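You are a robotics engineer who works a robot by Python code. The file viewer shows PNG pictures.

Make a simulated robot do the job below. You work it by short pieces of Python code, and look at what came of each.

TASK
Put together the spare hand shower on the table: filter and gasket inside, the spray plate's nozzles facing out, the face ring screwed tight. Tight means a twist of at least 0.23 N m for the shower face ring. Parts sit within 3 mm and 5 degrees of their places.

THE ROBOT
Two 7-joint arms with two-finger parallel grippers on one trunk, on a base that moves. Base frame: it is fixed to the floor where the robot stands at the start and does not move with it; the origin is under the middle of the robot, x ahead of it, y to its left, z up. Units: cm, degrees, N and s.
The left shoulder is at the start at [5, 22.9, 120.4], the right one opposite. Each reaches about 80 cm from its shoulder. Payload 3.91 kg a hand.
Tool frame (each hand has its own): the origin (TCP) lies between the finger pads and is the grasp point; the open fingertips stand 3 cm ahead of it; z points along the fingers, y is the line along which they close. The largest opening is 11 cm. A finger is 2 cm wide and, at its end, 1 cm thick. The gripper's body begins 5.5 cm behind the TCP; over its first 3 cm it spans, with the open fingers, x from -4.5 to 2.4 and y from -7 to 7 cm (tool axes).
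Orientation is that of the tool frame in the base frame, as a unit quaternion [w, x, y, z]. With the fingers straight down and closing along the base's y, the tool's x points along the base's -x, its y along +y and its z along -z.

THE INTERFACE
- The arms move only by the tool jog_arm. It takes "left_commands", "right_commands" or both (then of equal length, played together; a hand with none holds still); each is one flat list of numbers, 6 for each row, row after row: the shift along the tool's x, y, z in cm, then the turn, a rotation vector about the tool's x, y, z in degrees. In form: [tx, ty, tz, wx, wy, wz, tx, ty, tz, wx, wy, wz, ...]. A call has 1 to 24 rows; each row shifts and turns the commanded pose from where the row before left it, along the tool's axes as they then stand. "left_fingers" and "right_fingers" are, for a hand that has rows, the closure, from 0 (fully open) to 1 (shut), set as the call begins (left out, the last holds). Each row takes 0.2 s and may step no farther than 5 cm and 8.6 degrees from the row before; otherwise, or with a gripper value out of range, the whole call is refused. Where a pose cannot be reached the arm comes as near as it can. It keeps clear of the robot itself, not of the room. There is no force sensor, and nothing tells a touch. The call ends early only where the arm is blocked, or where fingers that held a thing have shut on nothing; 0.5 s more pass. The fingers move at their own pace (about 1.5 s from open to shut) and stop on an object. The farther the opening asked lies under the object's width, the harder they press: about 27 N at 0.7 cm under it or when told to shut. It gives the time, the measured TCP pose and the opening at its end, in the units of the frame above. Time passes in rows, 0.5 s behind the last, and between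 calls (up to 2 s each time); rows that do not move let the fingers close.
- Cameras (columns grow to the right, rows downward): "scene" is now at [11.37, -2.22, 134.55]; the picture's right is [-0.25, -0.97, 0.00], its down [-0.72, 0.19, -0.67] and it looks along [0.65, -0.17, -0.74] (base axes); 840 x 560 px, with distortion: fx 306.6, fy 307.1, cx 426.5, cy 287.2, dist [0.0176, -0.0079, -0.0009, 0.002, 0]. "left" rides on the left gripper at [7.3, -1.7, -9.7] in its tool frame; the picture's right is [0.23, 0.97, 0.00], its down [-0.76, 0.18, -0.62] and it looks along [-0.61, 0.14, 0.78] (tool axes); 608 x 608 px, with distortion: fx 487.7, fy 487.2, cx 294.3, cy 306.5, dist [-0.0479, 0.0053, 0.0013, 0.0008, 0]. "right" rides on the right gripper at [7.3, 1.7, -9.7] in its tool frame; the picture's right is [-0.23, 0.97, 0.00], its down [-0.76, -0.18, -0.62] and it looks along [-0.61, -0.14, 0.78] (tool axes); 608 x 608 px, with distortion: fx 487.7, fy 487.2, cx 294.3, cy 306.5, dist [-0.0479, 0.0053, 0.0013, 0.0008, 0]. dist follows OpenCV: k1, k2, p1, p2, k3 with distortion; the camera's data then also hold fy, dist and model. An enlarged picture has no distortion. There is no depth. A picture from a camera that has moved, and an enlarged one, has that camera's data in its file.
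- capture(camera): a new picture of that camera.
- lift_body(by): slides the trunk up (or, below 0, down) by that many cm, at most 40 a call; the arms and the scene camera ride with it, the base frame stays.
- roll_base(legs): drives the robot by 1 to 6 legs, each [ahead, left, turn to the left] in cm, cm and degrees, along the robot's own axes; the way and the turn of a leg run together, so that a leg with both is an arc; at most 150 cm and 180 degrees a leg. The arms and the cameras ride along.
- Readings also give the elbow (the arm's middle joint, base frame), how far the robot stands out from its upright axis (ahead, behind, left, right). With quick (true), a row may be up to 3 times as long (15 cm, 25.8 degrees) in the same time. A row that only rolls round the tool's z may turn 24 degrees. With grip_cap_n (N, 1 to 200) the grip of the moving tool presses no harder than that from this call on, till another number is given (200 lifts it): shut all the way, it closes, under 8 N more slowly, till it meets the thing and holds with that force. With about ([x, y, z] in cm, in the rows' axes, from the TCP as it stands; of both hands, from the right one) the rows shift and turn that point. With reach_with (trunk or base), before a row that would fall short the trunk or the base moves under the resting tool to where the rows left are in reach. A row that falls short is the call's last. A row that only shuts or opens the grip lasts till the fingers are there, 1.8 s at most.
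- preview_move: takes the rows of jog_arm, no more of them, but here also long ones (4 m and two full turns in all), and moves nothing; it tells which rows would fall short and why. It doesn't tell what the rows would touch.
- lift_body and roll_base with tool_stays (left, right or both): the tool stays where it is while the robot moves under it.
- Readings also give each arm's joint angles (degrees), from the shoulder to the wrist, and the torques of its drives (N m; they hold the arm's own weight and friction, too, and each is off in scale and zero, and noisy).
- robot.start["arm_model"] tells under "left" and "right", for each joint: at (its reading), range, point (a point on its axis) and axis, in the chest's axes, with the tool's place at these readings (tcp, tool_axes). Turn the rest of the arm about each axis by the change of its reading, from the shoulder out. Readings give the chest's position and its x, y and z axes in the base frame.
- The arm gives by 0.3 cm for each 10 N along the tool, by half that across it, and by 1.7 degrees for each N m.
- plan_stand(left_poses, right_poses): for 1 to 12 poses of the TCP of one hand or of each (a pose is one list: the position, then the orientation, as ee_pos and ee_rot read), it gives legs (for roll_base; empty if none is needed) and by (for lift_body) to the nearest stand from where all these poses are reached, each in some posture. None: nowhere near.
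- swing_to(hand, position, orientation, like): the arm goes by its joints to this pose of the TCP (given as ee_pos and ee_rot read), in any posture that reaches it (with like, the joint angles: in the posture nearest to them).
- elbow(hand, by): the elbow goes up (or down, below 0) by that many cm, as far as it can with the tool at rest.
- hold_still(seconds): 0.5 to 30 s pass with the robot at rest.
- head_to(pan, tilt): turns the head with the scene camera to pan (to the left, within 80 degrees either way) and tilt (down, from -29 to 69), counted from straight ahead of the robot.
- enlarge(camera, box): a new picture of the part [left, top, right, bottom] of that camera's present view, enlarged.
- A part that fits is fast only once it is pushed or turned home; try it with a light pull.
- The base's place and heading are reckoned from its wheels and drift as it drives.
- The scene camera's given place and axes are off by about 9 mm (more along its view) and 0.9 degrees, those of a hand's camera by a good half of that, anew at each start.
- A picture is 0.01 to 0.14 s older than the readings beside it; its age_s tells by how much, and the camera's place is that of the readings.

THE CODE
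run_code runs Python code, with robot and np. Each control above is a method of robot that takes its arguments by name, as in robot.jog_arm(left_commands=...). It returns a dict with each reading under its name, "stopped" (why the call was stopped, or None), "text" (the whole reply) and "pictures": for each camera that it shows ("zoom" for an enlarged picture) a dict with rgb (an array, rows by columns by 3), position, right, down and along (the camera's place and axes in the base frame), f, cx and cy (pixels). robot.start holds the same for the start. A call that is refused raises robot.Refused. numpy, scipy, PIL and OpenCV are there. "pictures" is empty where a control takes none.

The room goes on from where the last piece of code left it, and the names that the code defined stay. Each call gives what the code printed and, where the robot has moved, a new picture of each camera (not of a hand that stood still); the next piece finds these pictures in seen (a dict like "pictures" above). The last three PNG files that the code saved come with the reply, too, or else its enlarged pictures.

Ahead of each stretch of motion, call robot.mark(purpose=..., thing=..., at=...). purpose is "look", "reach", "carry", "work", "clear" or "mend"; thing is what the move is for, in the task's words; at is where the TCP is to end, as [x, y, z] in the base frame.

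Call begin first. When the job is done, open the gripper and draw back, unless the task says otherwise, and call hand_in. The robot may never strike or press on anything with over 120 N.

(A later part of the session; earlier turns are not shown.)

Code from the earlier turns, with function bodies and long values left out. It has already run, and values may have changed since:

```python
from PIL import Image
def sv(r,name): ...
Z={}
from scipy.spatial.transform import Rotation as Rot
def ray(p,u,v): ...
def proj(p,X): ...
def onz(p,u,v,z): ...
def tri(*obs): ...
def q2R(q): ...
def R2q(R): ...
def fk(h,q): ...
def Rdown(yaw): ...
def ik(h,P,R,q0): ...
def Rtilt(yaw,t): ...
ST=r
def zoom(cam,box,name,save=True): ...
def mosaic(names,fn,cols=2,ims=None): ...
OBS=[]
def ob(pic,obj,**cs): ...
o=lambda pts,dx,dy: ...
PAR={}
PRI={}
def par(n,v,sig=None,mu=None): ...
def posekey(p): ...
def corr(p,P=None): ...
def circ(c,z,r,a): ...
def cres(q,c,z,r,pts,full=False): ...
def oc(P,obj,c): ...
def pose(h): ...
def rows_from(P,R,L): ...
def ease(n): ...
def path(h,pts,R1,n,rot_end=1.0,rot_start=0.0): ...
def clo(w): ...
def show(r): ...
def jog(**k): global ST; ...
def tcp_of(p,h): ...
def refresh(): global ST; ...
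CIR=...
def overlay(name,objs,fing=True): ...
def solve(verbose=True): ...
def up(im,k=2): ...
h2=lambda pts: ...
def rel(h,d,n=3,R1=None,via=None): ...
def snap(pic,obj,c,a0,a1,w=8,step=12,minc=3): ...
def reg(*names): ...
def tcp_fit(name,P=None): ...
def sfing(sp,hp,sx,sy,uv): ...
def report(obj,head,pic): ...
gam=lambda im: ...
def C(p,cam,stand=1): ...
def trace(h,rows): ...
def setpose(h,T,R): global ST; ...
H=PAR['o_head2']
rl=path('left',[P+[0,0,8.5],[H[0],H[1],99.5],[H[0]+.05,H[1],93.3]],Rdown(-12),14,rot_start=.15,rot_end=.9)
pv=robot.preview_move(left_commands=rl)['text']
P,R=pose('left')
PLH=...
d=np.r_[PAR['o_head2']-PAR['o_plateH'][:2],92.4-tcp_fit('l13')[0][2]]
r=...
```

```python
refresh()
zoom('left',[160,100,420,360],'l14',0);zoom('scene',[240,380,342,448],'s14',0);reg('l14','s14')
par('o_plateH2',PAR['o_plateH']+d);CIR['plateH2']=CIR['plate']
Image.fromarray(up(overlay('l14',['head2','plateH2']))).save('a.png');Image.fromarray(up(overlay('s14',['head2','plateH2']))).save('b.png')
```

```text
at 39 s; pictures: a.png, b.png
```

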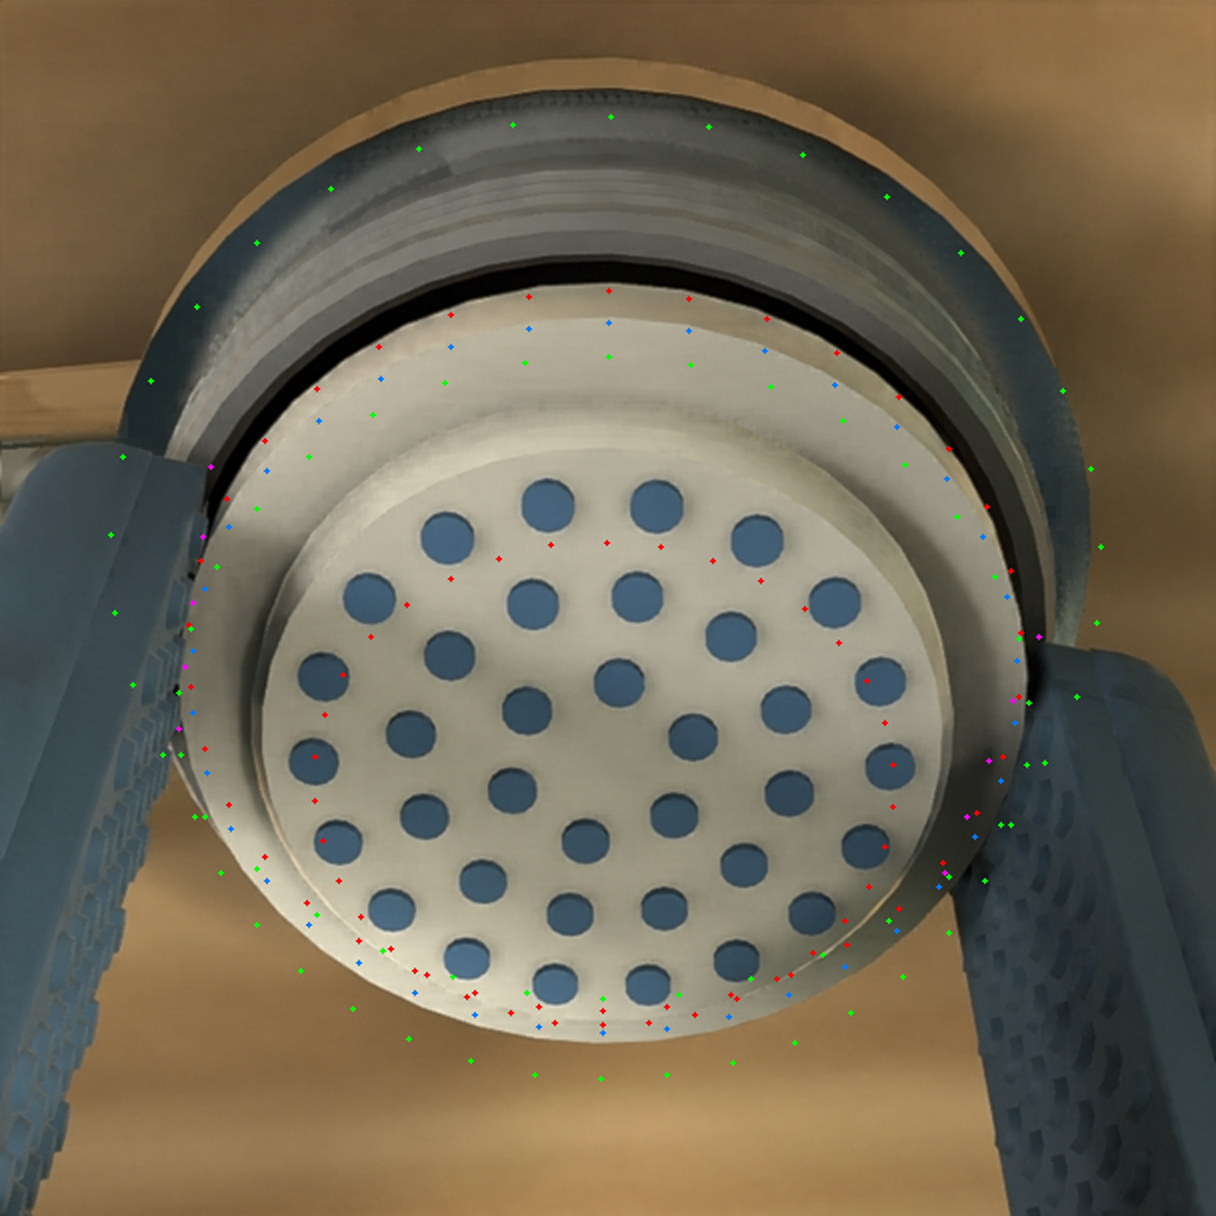

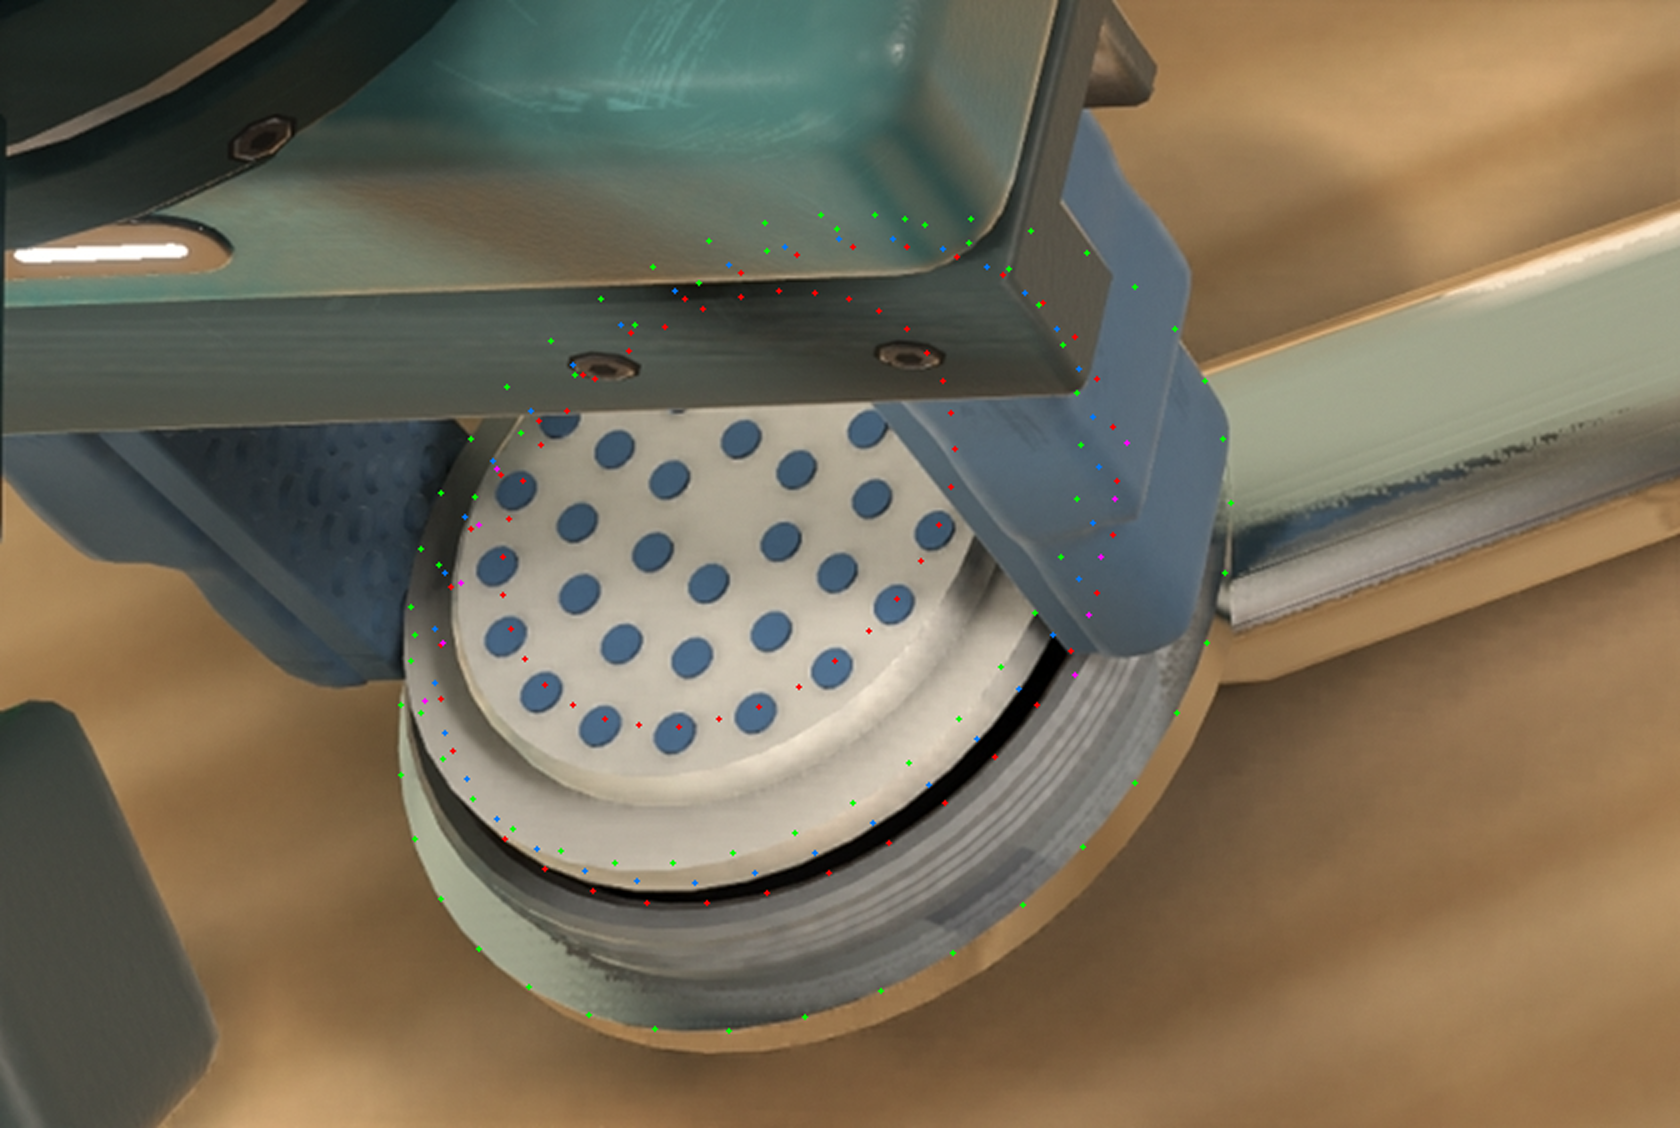

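```python
ob('l14','plateH2',**PLH)
ob('l14','head2',fl=h2([(602,88),(117,440),(1091,520)]),rin=h2([(602,261),(330,349),(870,352)]))
ob('s14','plateH2',pn=h2([(516,490),(497,565),(505,636),(541,692),(600,726),(675,733),(755,713),(832,668),(894,604),(934,530)]))
ob('s14','head2',fl=snap('s14','head2','fl',-80,50,6,15),rin=snap('s14','head2','rin',-30,20,4,10))
solve(False);report('plateH2','head2','l14')
if np.linalg.norm(PAR['o_head2']-PAR['o_plateH2'][:2])<.07:
    robot.mark(purpose='clear',thing='spray plate',at=[float(x) for x in pose('left')[0]])
    r=jog(left_commands=[0]*6,left_fingers=clo(5.9))
    zoom('left',[160,100,420,360],'l15',0);zoom('scene',[240,380,342,448],'s15',0);reg('l15','s15')
    par('o_plateS',[*PAR['o_head2'],PAR['c_seat'][0]+.4-PAR['c_pb'][0]+.07],[1,1,1]);CIR['plateS']=['pn','po']
    Image.fromarray(up(Z['l15']['rgb'])).save('a.png');Image.fromarray(up(overlay('s15',['head2','plateS']))).save('b.png')
```

```text
cost 402.4 n 964
cam_scene [-0.38 -0.16  2.07  0.4  -0.12 -0.18] +- [0.07 0.08 0.06 0.08 0.06 0.05]
cam_left [ 0.02 -0.22 -0.26 -0.26 -0.13 -0.02] +- [0.03 0.04 0.05 0.11 0.11 0.08]
cam_right [ 0.4  -0.01 -0.41 -0.09  0.47 -0.41] +- [0.04 0.04 0.06 0.12 0.12 0.08]
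o_head [47.84 -1.45] +- [0.03 0.03]
o_ring [ 52.62 -30.72] +- [0.05 0.04]
o_filt [ 56.04 -49.6 ] +- [0.06 0.06]
o_gask [67.12 15.29] +- [0.05 0.04]
o_plate [69.11  4.22] +- [0.05 0.03]
o_filtH [48.02 -1.54  4.67] +- [0.04 0.03 0.07]
o_filtH2 [47.82 -1.37  2.52] +- [0.04 0.03 0.07]
o_filtS [47.9  -1.55  0.33] +- [0.04 0.03 0.07]
o_head2 [47.85 -1.57] +- [0.03 0.03]
o_gaskH [47.86 -1.4   3.07] +- [0.04 0.03 0.05]
o_gaskH2 [47.88 -1.64  2.1 ] +- [0.04 0.03 0.06]
o_gaskS [47.9  -1.64  0.9 ] +- [0.06 0.03 0.09]
o_plateH [47.82 -1.66  2.98] +- [0.04 0.03 0.06]
o_plateH2 [47.8  -1.54  1.95] +- [0.04 0.03 0.06]
  off l_head seat [ 1. -4. -7.]
  off s1_gask gob [-1. -0.  6.]
  off r5 rin [-1. -6.  5. -0. -5. -6.]
  off r6 rin [ 0. -8.  1.  8.  0.]
  off l11 rin [ 1.  2. -7. -7.]
offset to go [ 0.044 -0.034] tcp [47.85 -1.56 92.35] tip [47.83 -1.56 89.35] rim top 89.14 z [-0.006  0.001 -1.   ]
t 40.0 stopped None
  left [47.81, -1.41, 92.27] yaw -12.3 z [-0.005  0.007 -1.   ] w 5.9 q [80.9, 41.8, -99.2, 125.6, -104.3, 82.0, -106.8] tq [14.5, 0.17, 3.61, 1.79, 0.13, -0.11, 0.05]
  right [50.05, -45.87, 101.07] yaw -84.6 z [-0.053  0.637 -0.769] w 3.89 q [66.0, 87.3, -74.0, 110.9, -54.6, 72.5, -80.3] tq [6.45, 4.31, 5.86, 0.3, 0.57, -0.17, -0.02]
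at 40 s; pictures: scene, left, a.png, b.png
```

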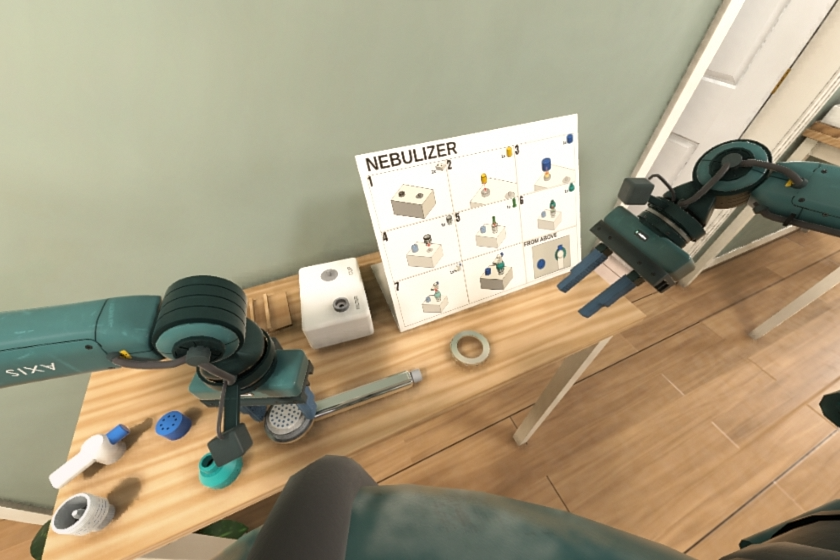

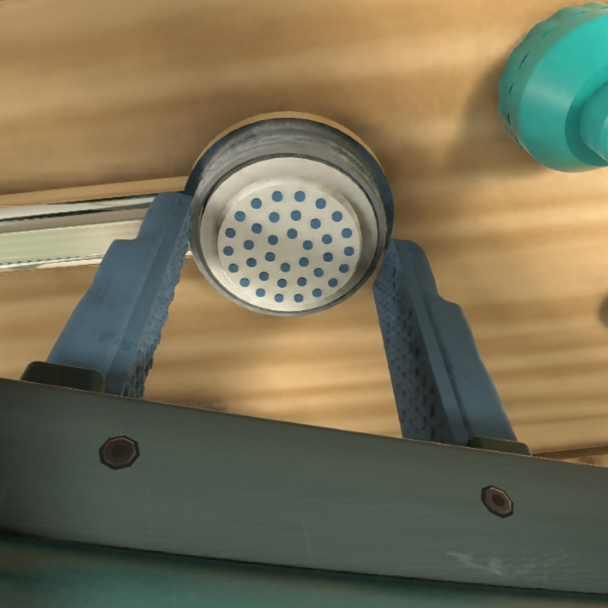

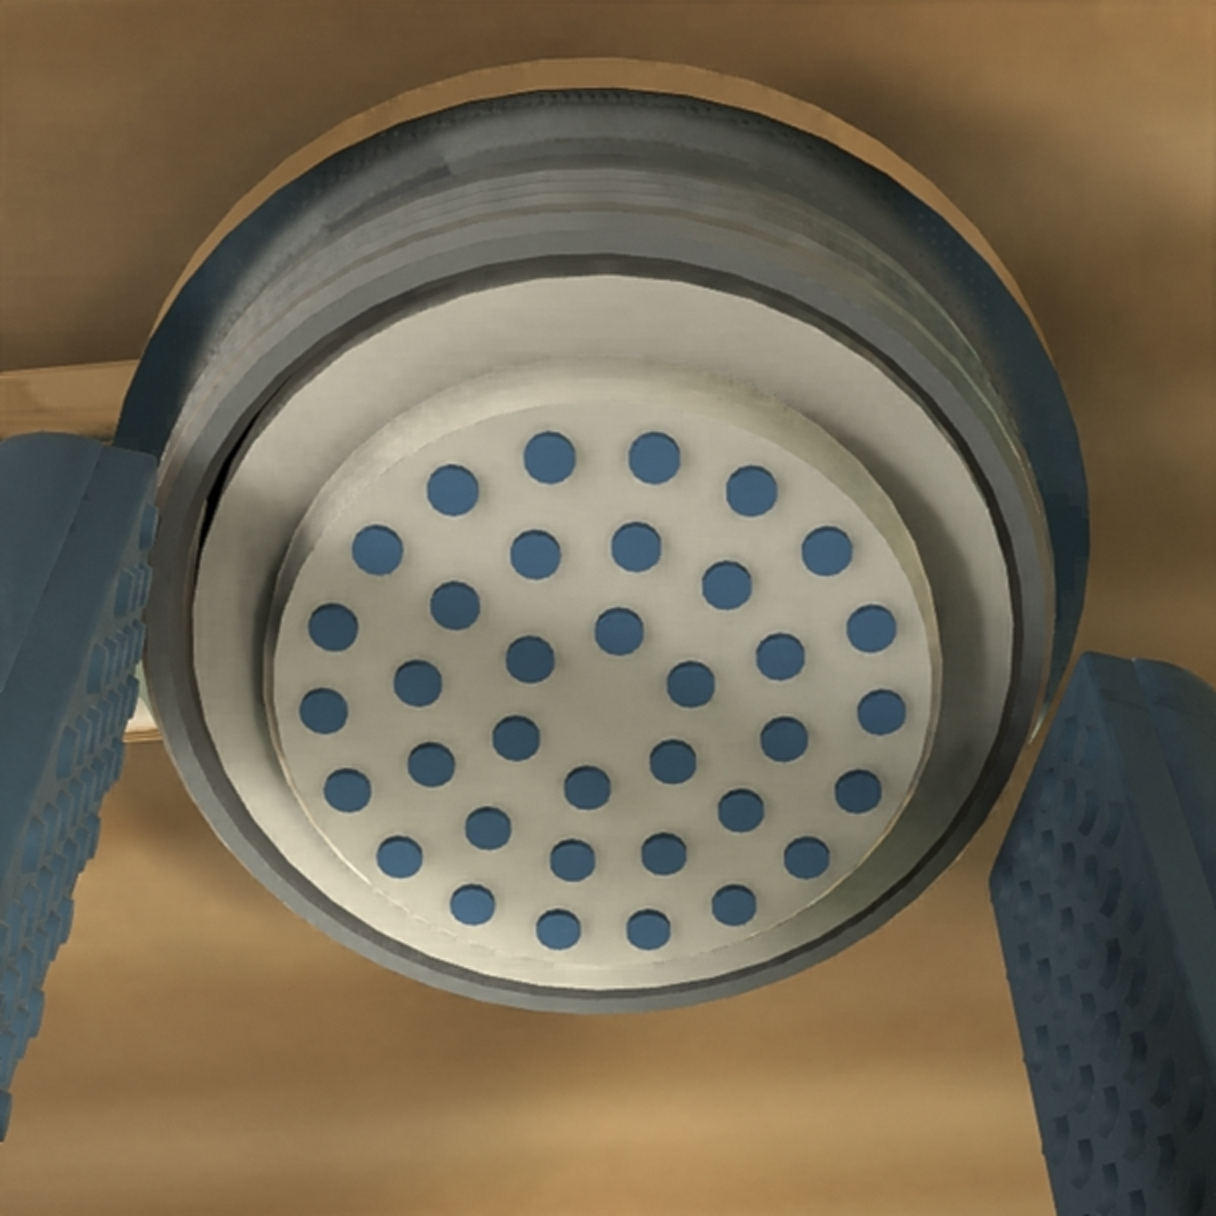

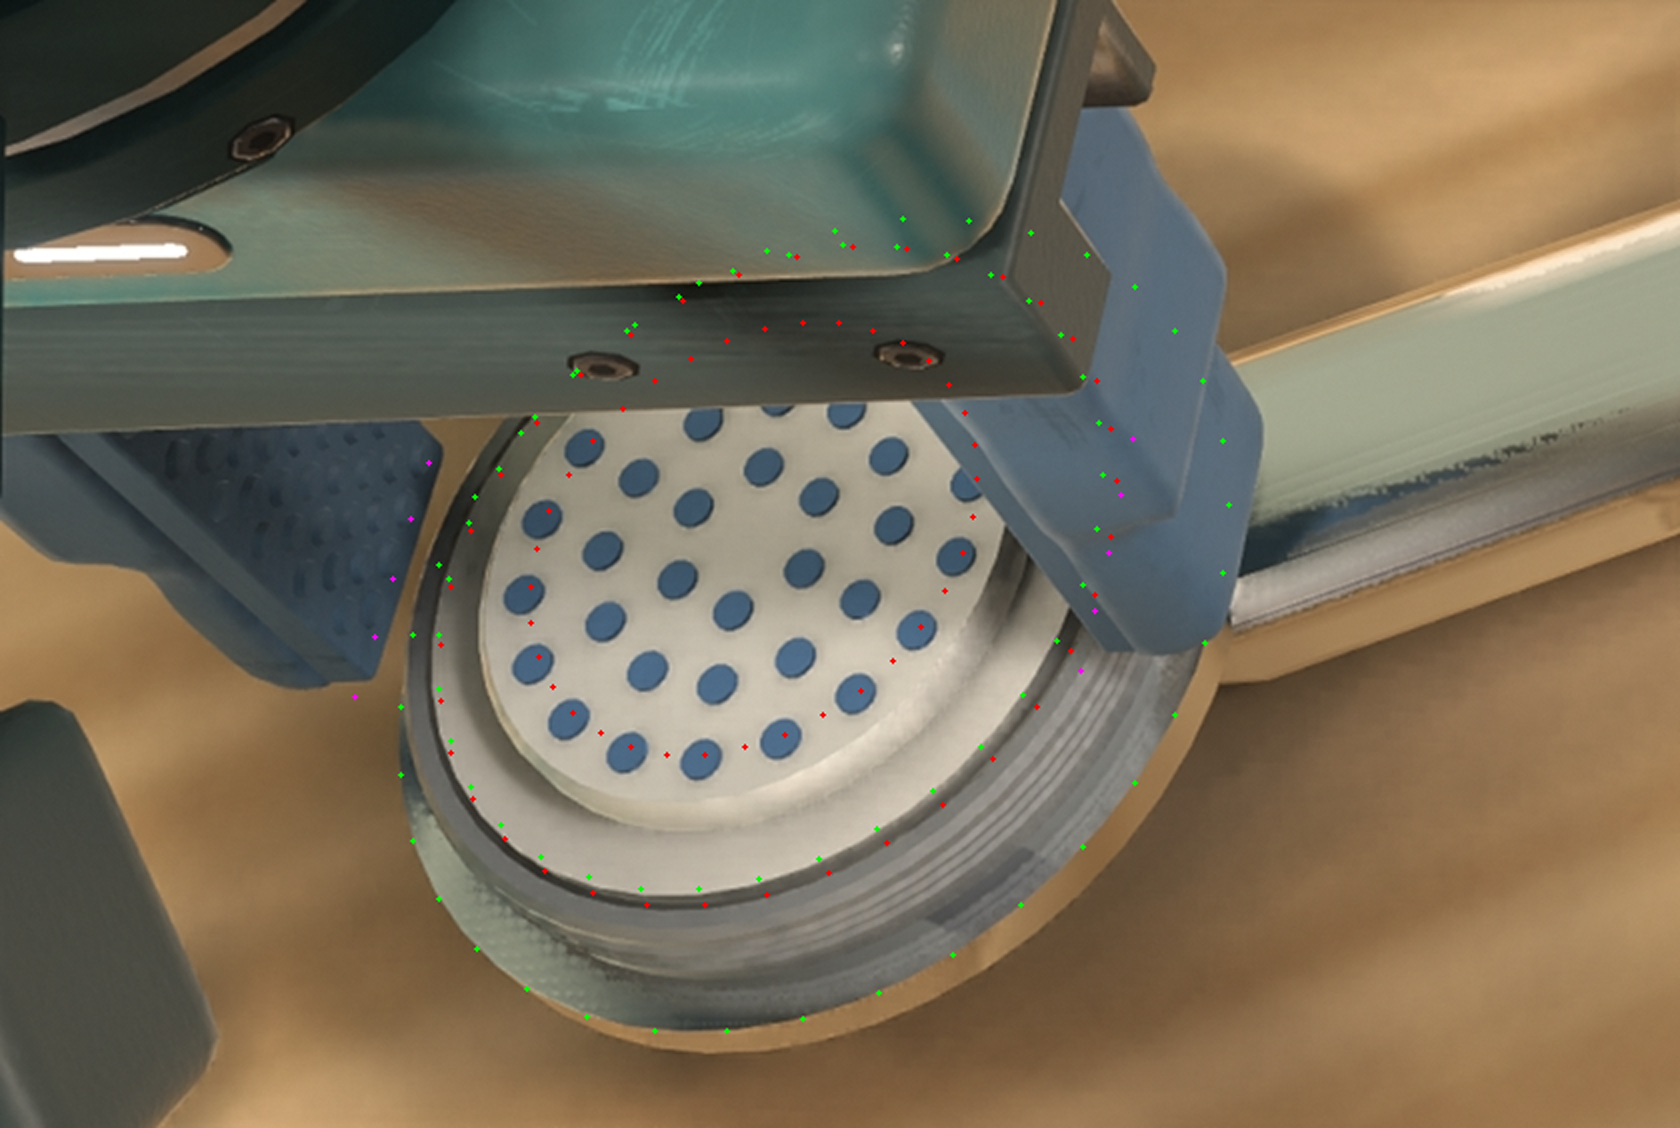

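```python
ob('l15','plateS',pn=h2([(549,457),(654,457),(827,551),(881,712),(806,857),(648,929),(472,904),(347,790),(332,627),(453,490)]),po=h2([(193,625),(1011,630),(603,276),(603,989)]))
ob('l15','head2',fl=h2([(602,88),(117,440),(1091,520)]),rin=h2([(602,261)]),rout=h2([(605,1014)]))
ob('s15','plateS',pn=h2([(584,448),(541,519),(523,594),(532,664),(568,719),(627,752),(701,759),(780,738),(856,693),(917,630),(956,556)]))
ob('s15','head2',fl=snap('s15','head2','fl',-70,50,6,15))
import io,contextlib
def qsolve():
    with contextlib.redirect_stdout(io.StringIO()) as f: solve(False)
    t=f.getvalue().splitlines();print(t[0],[x for x in t if 'off' in x][5:])
qsolve();print(PAR['o_plateS'],PAR['o_head2'],'plate flange top',PAR['o_plateS'][2]+PAR['c_po'][0],'seat',PAR['c_seat'])
zoom('scene',[295,345,435,438],'s_handle',0)
RG=PAR['o_ring']
for pic,obj,c,pts in OBS:
    if c=='rb':
        X=np.array([onz(corr(Z[pic]),u,v,PAR['c_rb'][0]) for u,v in pts]);print(pic,(np.degrees(np.arctan2(X[:,1]-RG[1],X[:,0]-RG[0]))%15).round(1))
print(PAR['c_rb'],PAR['c_ro'])
setpose('left',*tcp_fit('l15'));P,R=pose('left')
rl=path('left',[P+[0,0,6],[RG[0],RG[1],98.5],[RG[0],RG[1],94],[RG[0],RG[1],89.5]],Rdown(37),16,rot_start=.12,rot_end=.8)
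pv=robot.preview_move(left_commands=rl)['text'];print(pv);print(trace('left',rl))
Image.fromarray(up(Z['s_handle']['rgb'])).save('a.png')
```

```text
cost 414.4 n 1011 []
[47.79727502 -1.54194401  1.33718379] [47.84401855 -1.578565  ] plate flange top 89.2598966103426 seat [88.25850644  2.76146586]
r_ring [ 0.6 13.3  2.4 12.9 12.7]
s1_ring [14.3 14.1 14.7 14.1 14.9]
[86.01062712  3.52055507] [87.4062931   3.28827241]
every row is in reach
[[ 47.9  -1.6  93.5]
 [ 47.9  -1.7  95.2]
 [ 48.1  -3.1  96.9]
 [ 48.5  -5.5  97.7]
 [ 49.   -8.3  98.1]
 [ 49.5 -11.4  98.3]
 [ 50.  -14.6  98.4]
 [ 50.5 -17.9  98.4]
 [ 51.1 -21.2  98.4]
 [ 51.6 -24.5  98.2]
 [ 52.1 -27.5  97.8]
 [ 52.5 -30.2  97. ]
 [ 52.6 -30.7  94.6]
 [ 52.6 -30.7  92.4]
 [ 52.6 -30.7  90.7]
 [ 52.6 -30.7  89.5]]
at 40 s; pictures: scene, a.png
```

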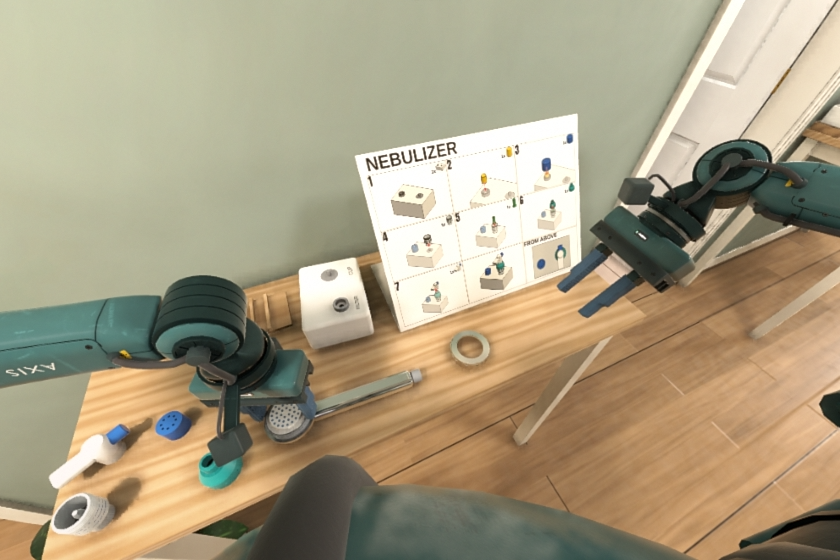

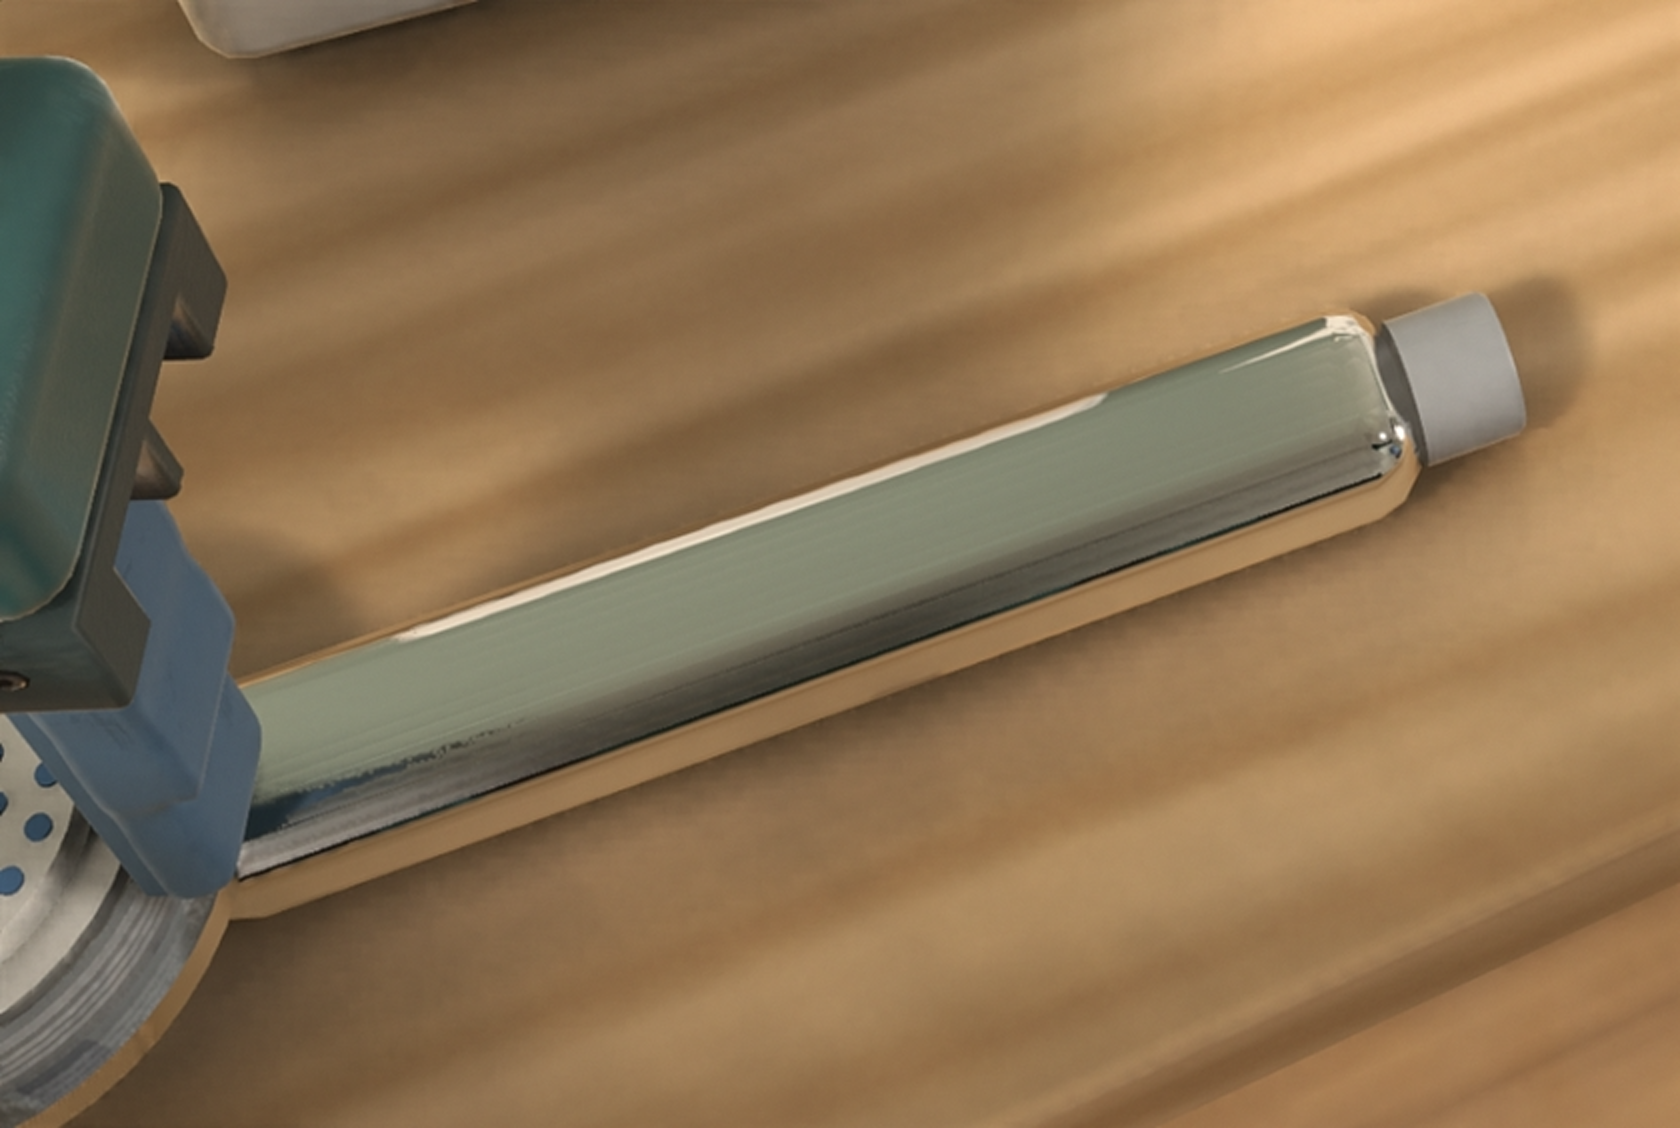

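```python
rl=path('left',[P+[0,0,6],[RG[0],RG[1],98.5],[RG[0],RG[1],94],[RG[0],RG[1],89.4]],Rdown(37),16,rot_start=.12,rot_end=.8)
robot.mark(purpose='reach',thing='face ring',at=[RG[0],RG[1],89.4])
r=jog(left_commands=rl,left_fingers=clo(8.6))
```

```text
t 43.7 stopped None
  left [52.54, -30.4, 89.45] yaw 37.3 z [ 0.  0. -1.] w 8.6 q [77.2, -14.7, -98.7, 69.2, -99.8, 80.6, -57.3] tq [17.33, -1.79, 3.68, 1.59, 0.03, -0.14, 0.09]
  right [50.05, -45.88, 101.07] yaw -84.6 z [-0.053  0.637 -0.769] w 3.89 q [65.9, 87.3, -74.1, 110.9, -54.6, 72.4, -80.4] tq [6.31, 4.28, 5.83, 0.37, 0.63, -0.19, 0.0]
at 44 s; pictures: scene, left
```

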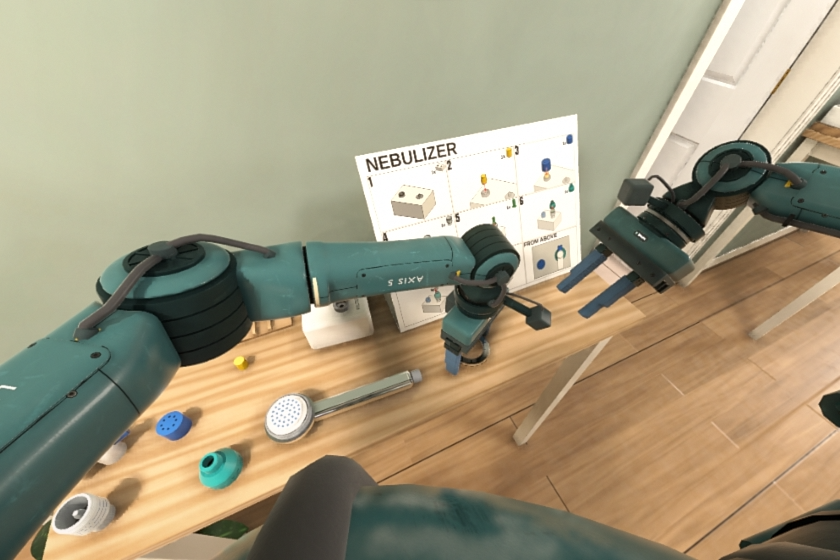

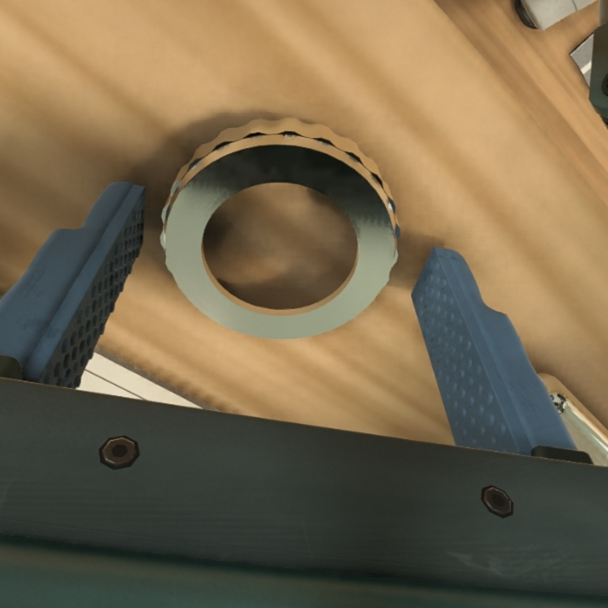

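```python
refresh()
zoom('left',[130,90,450,410],'l16',0);zoom('scene',[415,310,529,386],'s16',0);zoom('scene',[245,388,335,448],'s16_head',0);zoom('right',[255,0,435,180],'r16',0);reg('l16','s16','r16')
Image.fromarray(up(overlay('l16',['ring']))).save('a.png');mosaic(None,'b.png',2,[overlay('s16',['ring']),overlay('s16_head',['head2','plateS']),overlay('r16',['ring'])])
q=corr(Z['s_handle'])
for a,b in (((240,680),(300,902)),((1310,316),(1378,520)),((1480,292),(1522,433))):
    A=onz(q,a[0]/2,a[1]/2,87.0);B=onz(q,b[0]/2,b[1]/2,87.0);M=(A+B)/2;print(A.round(2),B.round(2),M.round(2),np.degrees(np.arctan2(*(M[:2]-PAR['o_head2'])[::-1])))
```

```text
[49.7  -4.83 87.  ] [46.71 -5.5  87.  ] [48.21 -5.16 87.  ] -84.2222516485692
[ 51.22 -18.94  87.  ] [ 48.18 -19.21  87.  ] [ 49.7  -19.07  87.  ] -83.94242760357415
[ 50.99 -21.25  87.  ] [ 48.88 -21.32  87.  ] [ 49.94 -21.28  87.  ] -83.94129370214625
at 44 s; pictures: a.png, b.png
```

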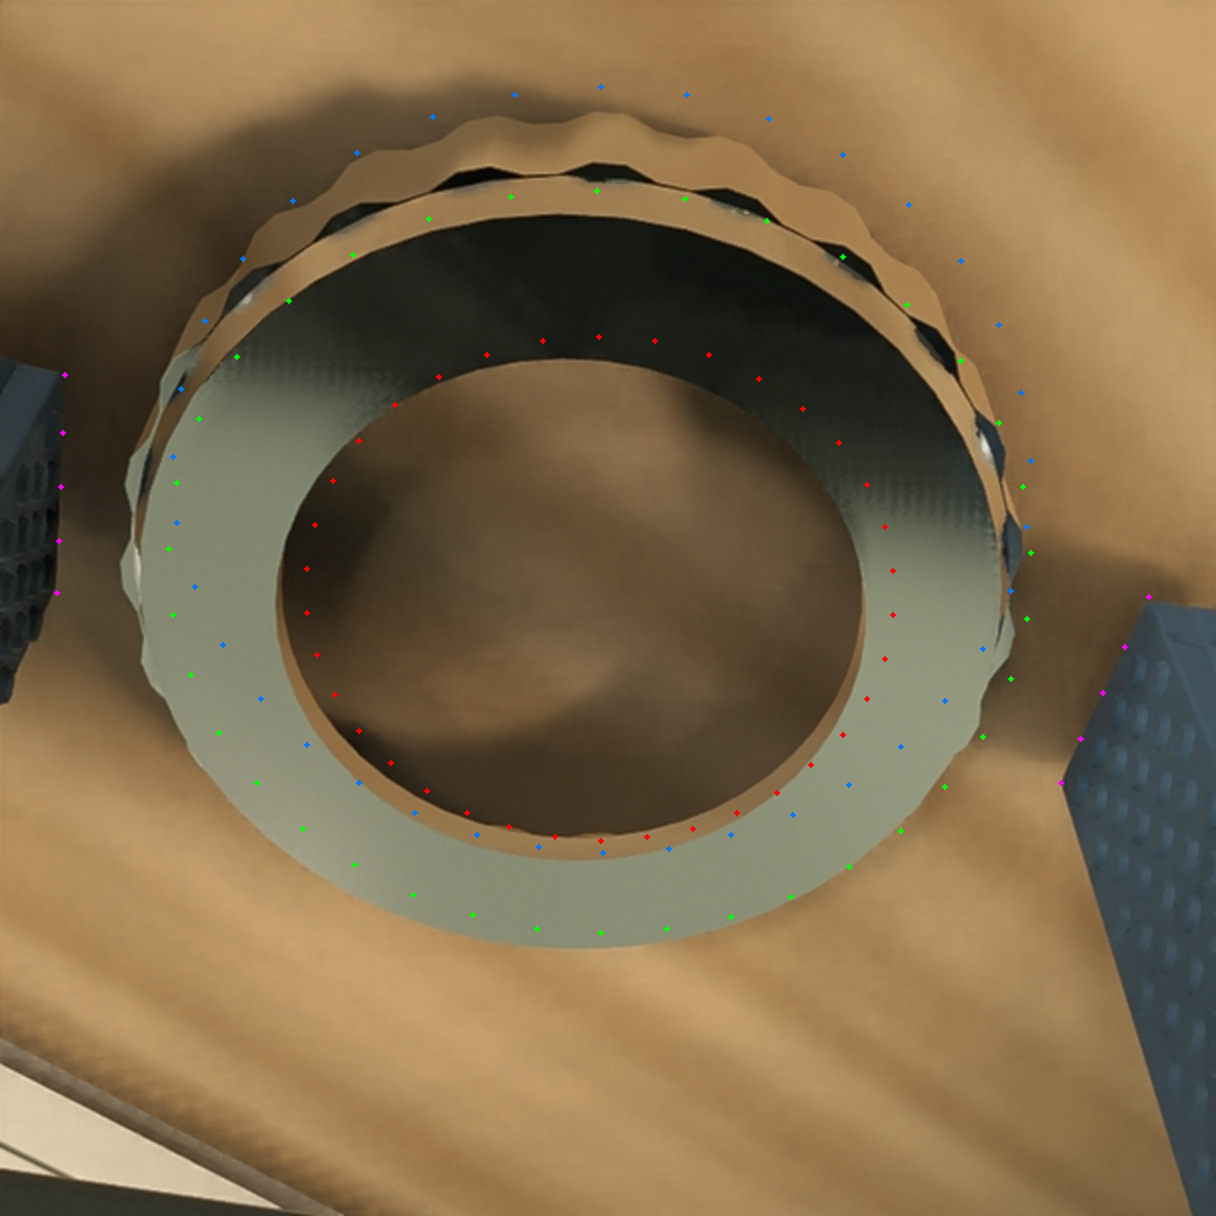

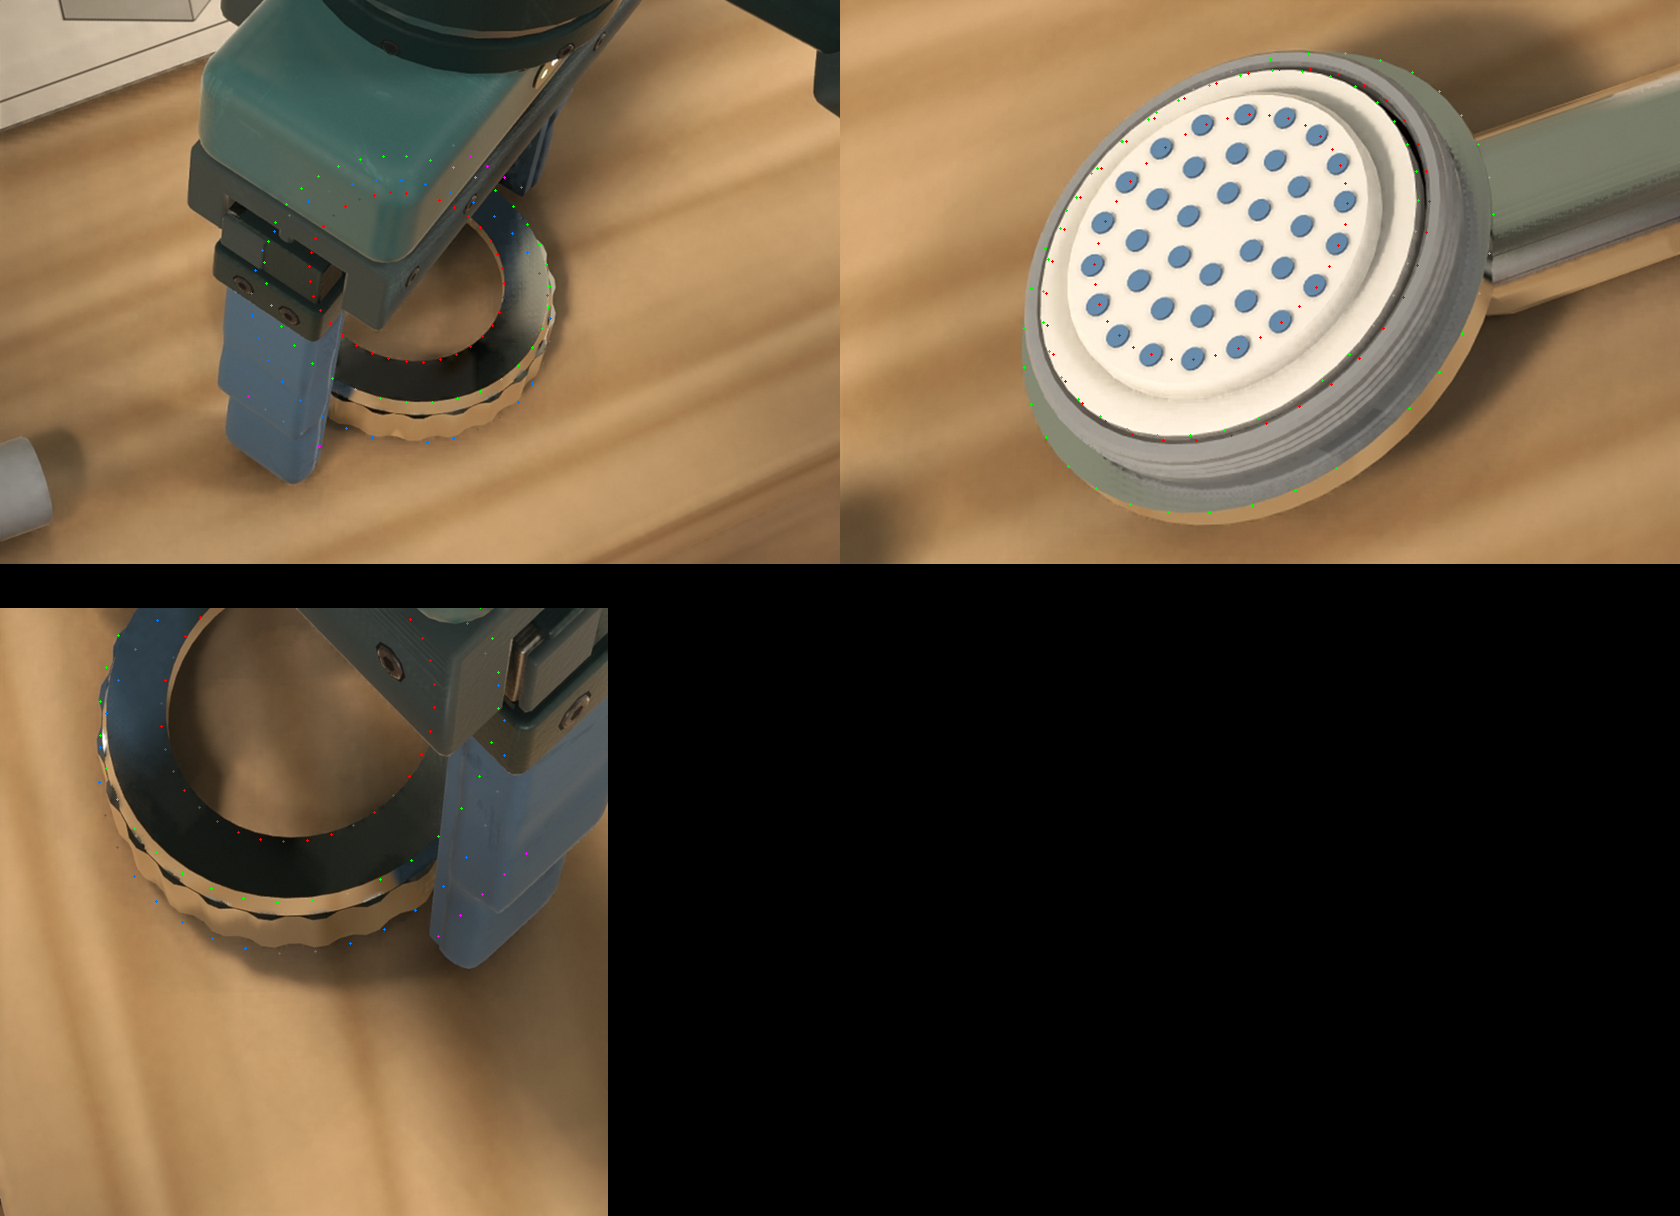

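```python
ob('l16','ring',ri=h2([(276,605),(866,605),(570,359),(572,860)]),ro=h2([(140,585),(1002,590),(570,214),(572,948)]),rb=h2([(610,112),(497,116),(722,136),(381,150)]))
ob('s16','ring',ri=snap('s16','ring','ri',-20,70,5,15),ro=snap('s16','ring','ro',-20,70,5,15))
ob('r16','ring',ri=[(166,718-608),(290,837-608)],ro=[(106,715-608),(290,898-608)])
for k in PRI:
    if k[:2]=='n_' and 'scene' not in k: PRI[k]=(np.zeros(6),np.array([.11]*3+[.12]*3))
NS=[.11]*3+[.12]*3
qsolve();T,R=tcp_fit('l16');print(T,R[:,2],PAR['o_ring'],PAR['c_rb'],PAR['c_ro'],PAR['c_ri'],'in tool',R.T@(np.r_[PAR['o_ring'],PAR['c_ro'][0]]-T),PAR[posekey(Z['l16'])].round(2),PAR['cam_left'].round(2))
```

```text
cost 407.1 n 1059 []
[ 52.59264397 -30.43299196  89.50443312] [ 0.00367685 -0.00058488 -0.99999307] [ 52.66262126 -30.72042991] [86.00056138  3.51365257] [87.40646589  3.28797995] [87.38548162  2.26240982] in tool [ 0.1238186  -0.26544715  2.0983781 ] [ 0.17 -0.12 -0.02  0.03  0.04  0.01] [ 0.03 -0.22 -0.26 -0.25 -0.15 -0.04]
at 44 s; pictures: none, as the robot has not moved
```

```python
r=jog(left_commands=[.12,-.265,.15,0,0,0])
r=jog(left_commands=[0]*6,left_fingers=1.0,grip_cap_n=10)
zoom('left',[130,90,450,410],'l17',0)
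T,R=tcp_fit('l16');T=T+R@[.12,-.265,.15];setpose('left',T,R)
H=PAR['o_head2'];ax=np.array([np.cos(np.radians(-84)),np.sin(np.radians(-84))])
RH=Rtilt(-84,40);HT=np.r_[H+ax*16.7,89.35]
def poses(h,rows):
    P,R=pose(h);L=[]
    for a in np.reshape(rows,(-1,6)):
        P=P+R@a[:3];R=R@Rot.from_rotvec(np.radians(a[3:])).as_matrix();L.append((P,R))
    return L
Lp=[p for p,_ in poses('left',path('left',[T+[0,0,7],[H[0],H[1],98],[H[0],H[1],93.9]],None,24))]
y0=np.degrees(np.arctan2(-R[1,0],-R[0,0]));yw=y0+np.cumsum([0,6]+[8.5]*21+[6])
rl=rows_from(T,R,[(p,Rdown(y)) for p,y in zip(Lp,yw)])
rr=[0.]*(6*7)+path('right',[HT+np.r_[ax*3,8],HT],RH,17)
print(yw[-1]);print(np.hstack([trace('left',rl),trace('right',rr)]))
pv=robot.preview_move(left_commands=rl,right_commands=rr)['text'];print(pv)
Image.fromarray(Z['l17']['rgb']).save('a.png')
```

```text
t 44.2 stopped None
  left [52.62, -30.83, 89.18] yaw 37.1 z [-0.001  0.002 -1.   ] w 8.6 q [77.0, -15.4, -98.8, 68.1, -99.9, 80.5, -57.6] tq [16.84, -2.6, 3.57, 0.99, 0.09, -0.14, 0.07]
  right [50.04, -45.89, 101.06] yaw -84.6 z [-0.053  0.637 -0.769] w 3.89 q [65.9, 87.3, -74.1, 110.9, -54.6, 72.4, -80.4] tq [6.34, 4.18, 5.77, 0.3, 0.64, -0.19, 0.0]
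t 46.1 stopped None
  left [52.63, -30.77, 89.34] yaw 37.1 z [-0.001  0.002 -1.   ] w 6.94 q [77.0, -15.4, -98.8, 67.9, -99.8, 80.5, -57.8] tq [17.13, -2.5, 3.7, 1.26, 0.13, -0.15, 0.04]
  right [50.05, -45.87, 101.07] yaw -84.6 z [-0.053  0.637 -0.769] w 3.89 q [65.9, 87.3, -74.1, 110.9, -54.6, 72.4, -80.4] tq [6.55, 4.05, 5.58, 0.69, 0.62, -0.2, 0.0]
227.78000208669633
[[ 52.7 -30.7  90.   50.  -45.9 101.1]
 [ 52.7 -30.7  90.9  50.  -45.9 101.1]
 [ 52.7 -30.7  92.   50.  -45.9 101.1]
 [ 52.6 -30.4  93.2  50.  -45.9 101.1]
 [ 52.5 -29.6  94.4  50.  -45.9 101.1]
 [ 52.3 -28.3  95.2  50.  -45.9 101.1]
 [ 52.  -26.7  95.8  50.  -45.9 101.1]
 [ 51.7 -25.   96.2  50.  -45.  100.9]
 [ 51.4 -23.2  96.5  50.  -43.8 100.8]
 [ 51.1 -21.3  96.8  50.  -42.2 100.5]
 [ 50.8 -19.3  97.   50.  -40.3 100.2]
 [ 50.5 -17.3  97.1  50.  -38.3  99.9]
 [ 50.1 -15.3  97.2  50.  -36.   99.6]
 [ 49.8 -13.4  97.3  50.  -33.6  99.2]
 [ 49.5 -11.4  97.4  50.  -31.2  98.8]
 [ 49.2  -9.6  97.4  50.  -28.7  98.2]
 [ 48.9  -7.8  97.4  49.9 -26.3  97.6]
 [ 48.6  -6.1  97.3  49.9 -24.   96.9]
 [ 48.4  -4.6  97.2  49.9 -22.   95.8]
 [ 48.1  -3.2  96.9  49.8 -20.5  94.4]
 [ 47.9  -2.1  96.4  49.7 -19.5  92.8]
 [ 47.9  -1.6  95.4  49.7 -18.9  91.3]
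 [ 47.9  -1.6  94.6  49.6 -18.5  90.2]
 [ 47.9  -1.6  93.9  49.6 -18.2  89.4]]
every row is in reach
at 46 s; pictures: scene, left, a.png
```

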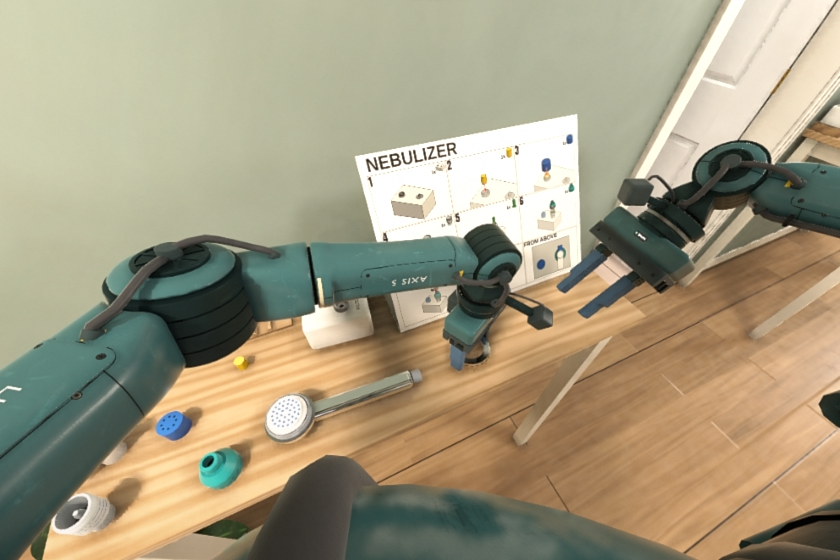

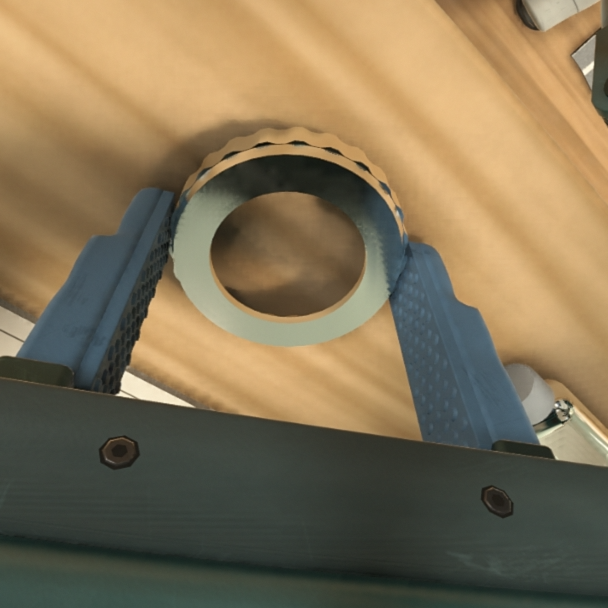

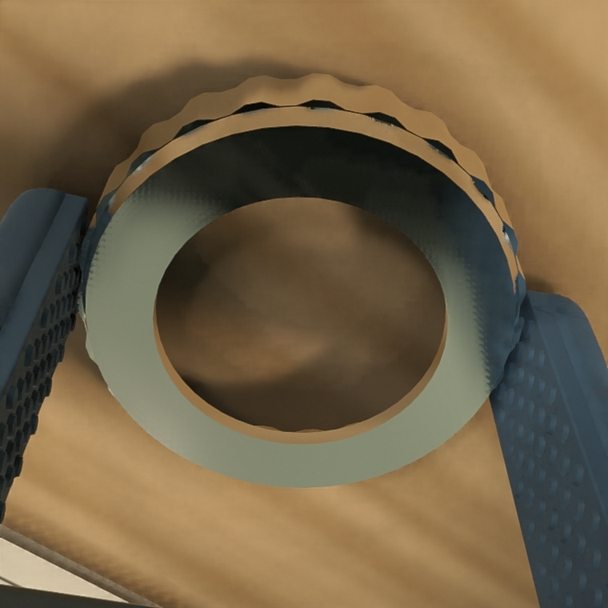

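```python
robot.mark(purpose='carry',thing='face ring',at=[float(H[0]),float(H[1]),92.2])
r=jog(left_commands=rl,right_commands=rr,right_fingers=clo(5.0))
```

```text
t 51.4 stopped None
  left [48.04, -1.64, 93.89] yaw -132.2 z [-0.001  0.002 -1.   ] w 6.94 q [72.4, 41.9, -87.0, 126.0, -105.8, 90.6, 131.5] tq [14.01, 1.1, 3.52, 2.27, 0.06, -0.19, 0.03]
  right [49.61, -18.18, 89.26] yaw -83.9 z [-0.072  0.643 -0.763] w 4.95 q [61.4, 45.4, -89.1, 115.2, -94.7, 45.8, -34.7] tq [10.38, 2.08, 5.64, 2.95, 0.22, -0.6, 0.03]
at 51 s; pictures: scene, right, left
```

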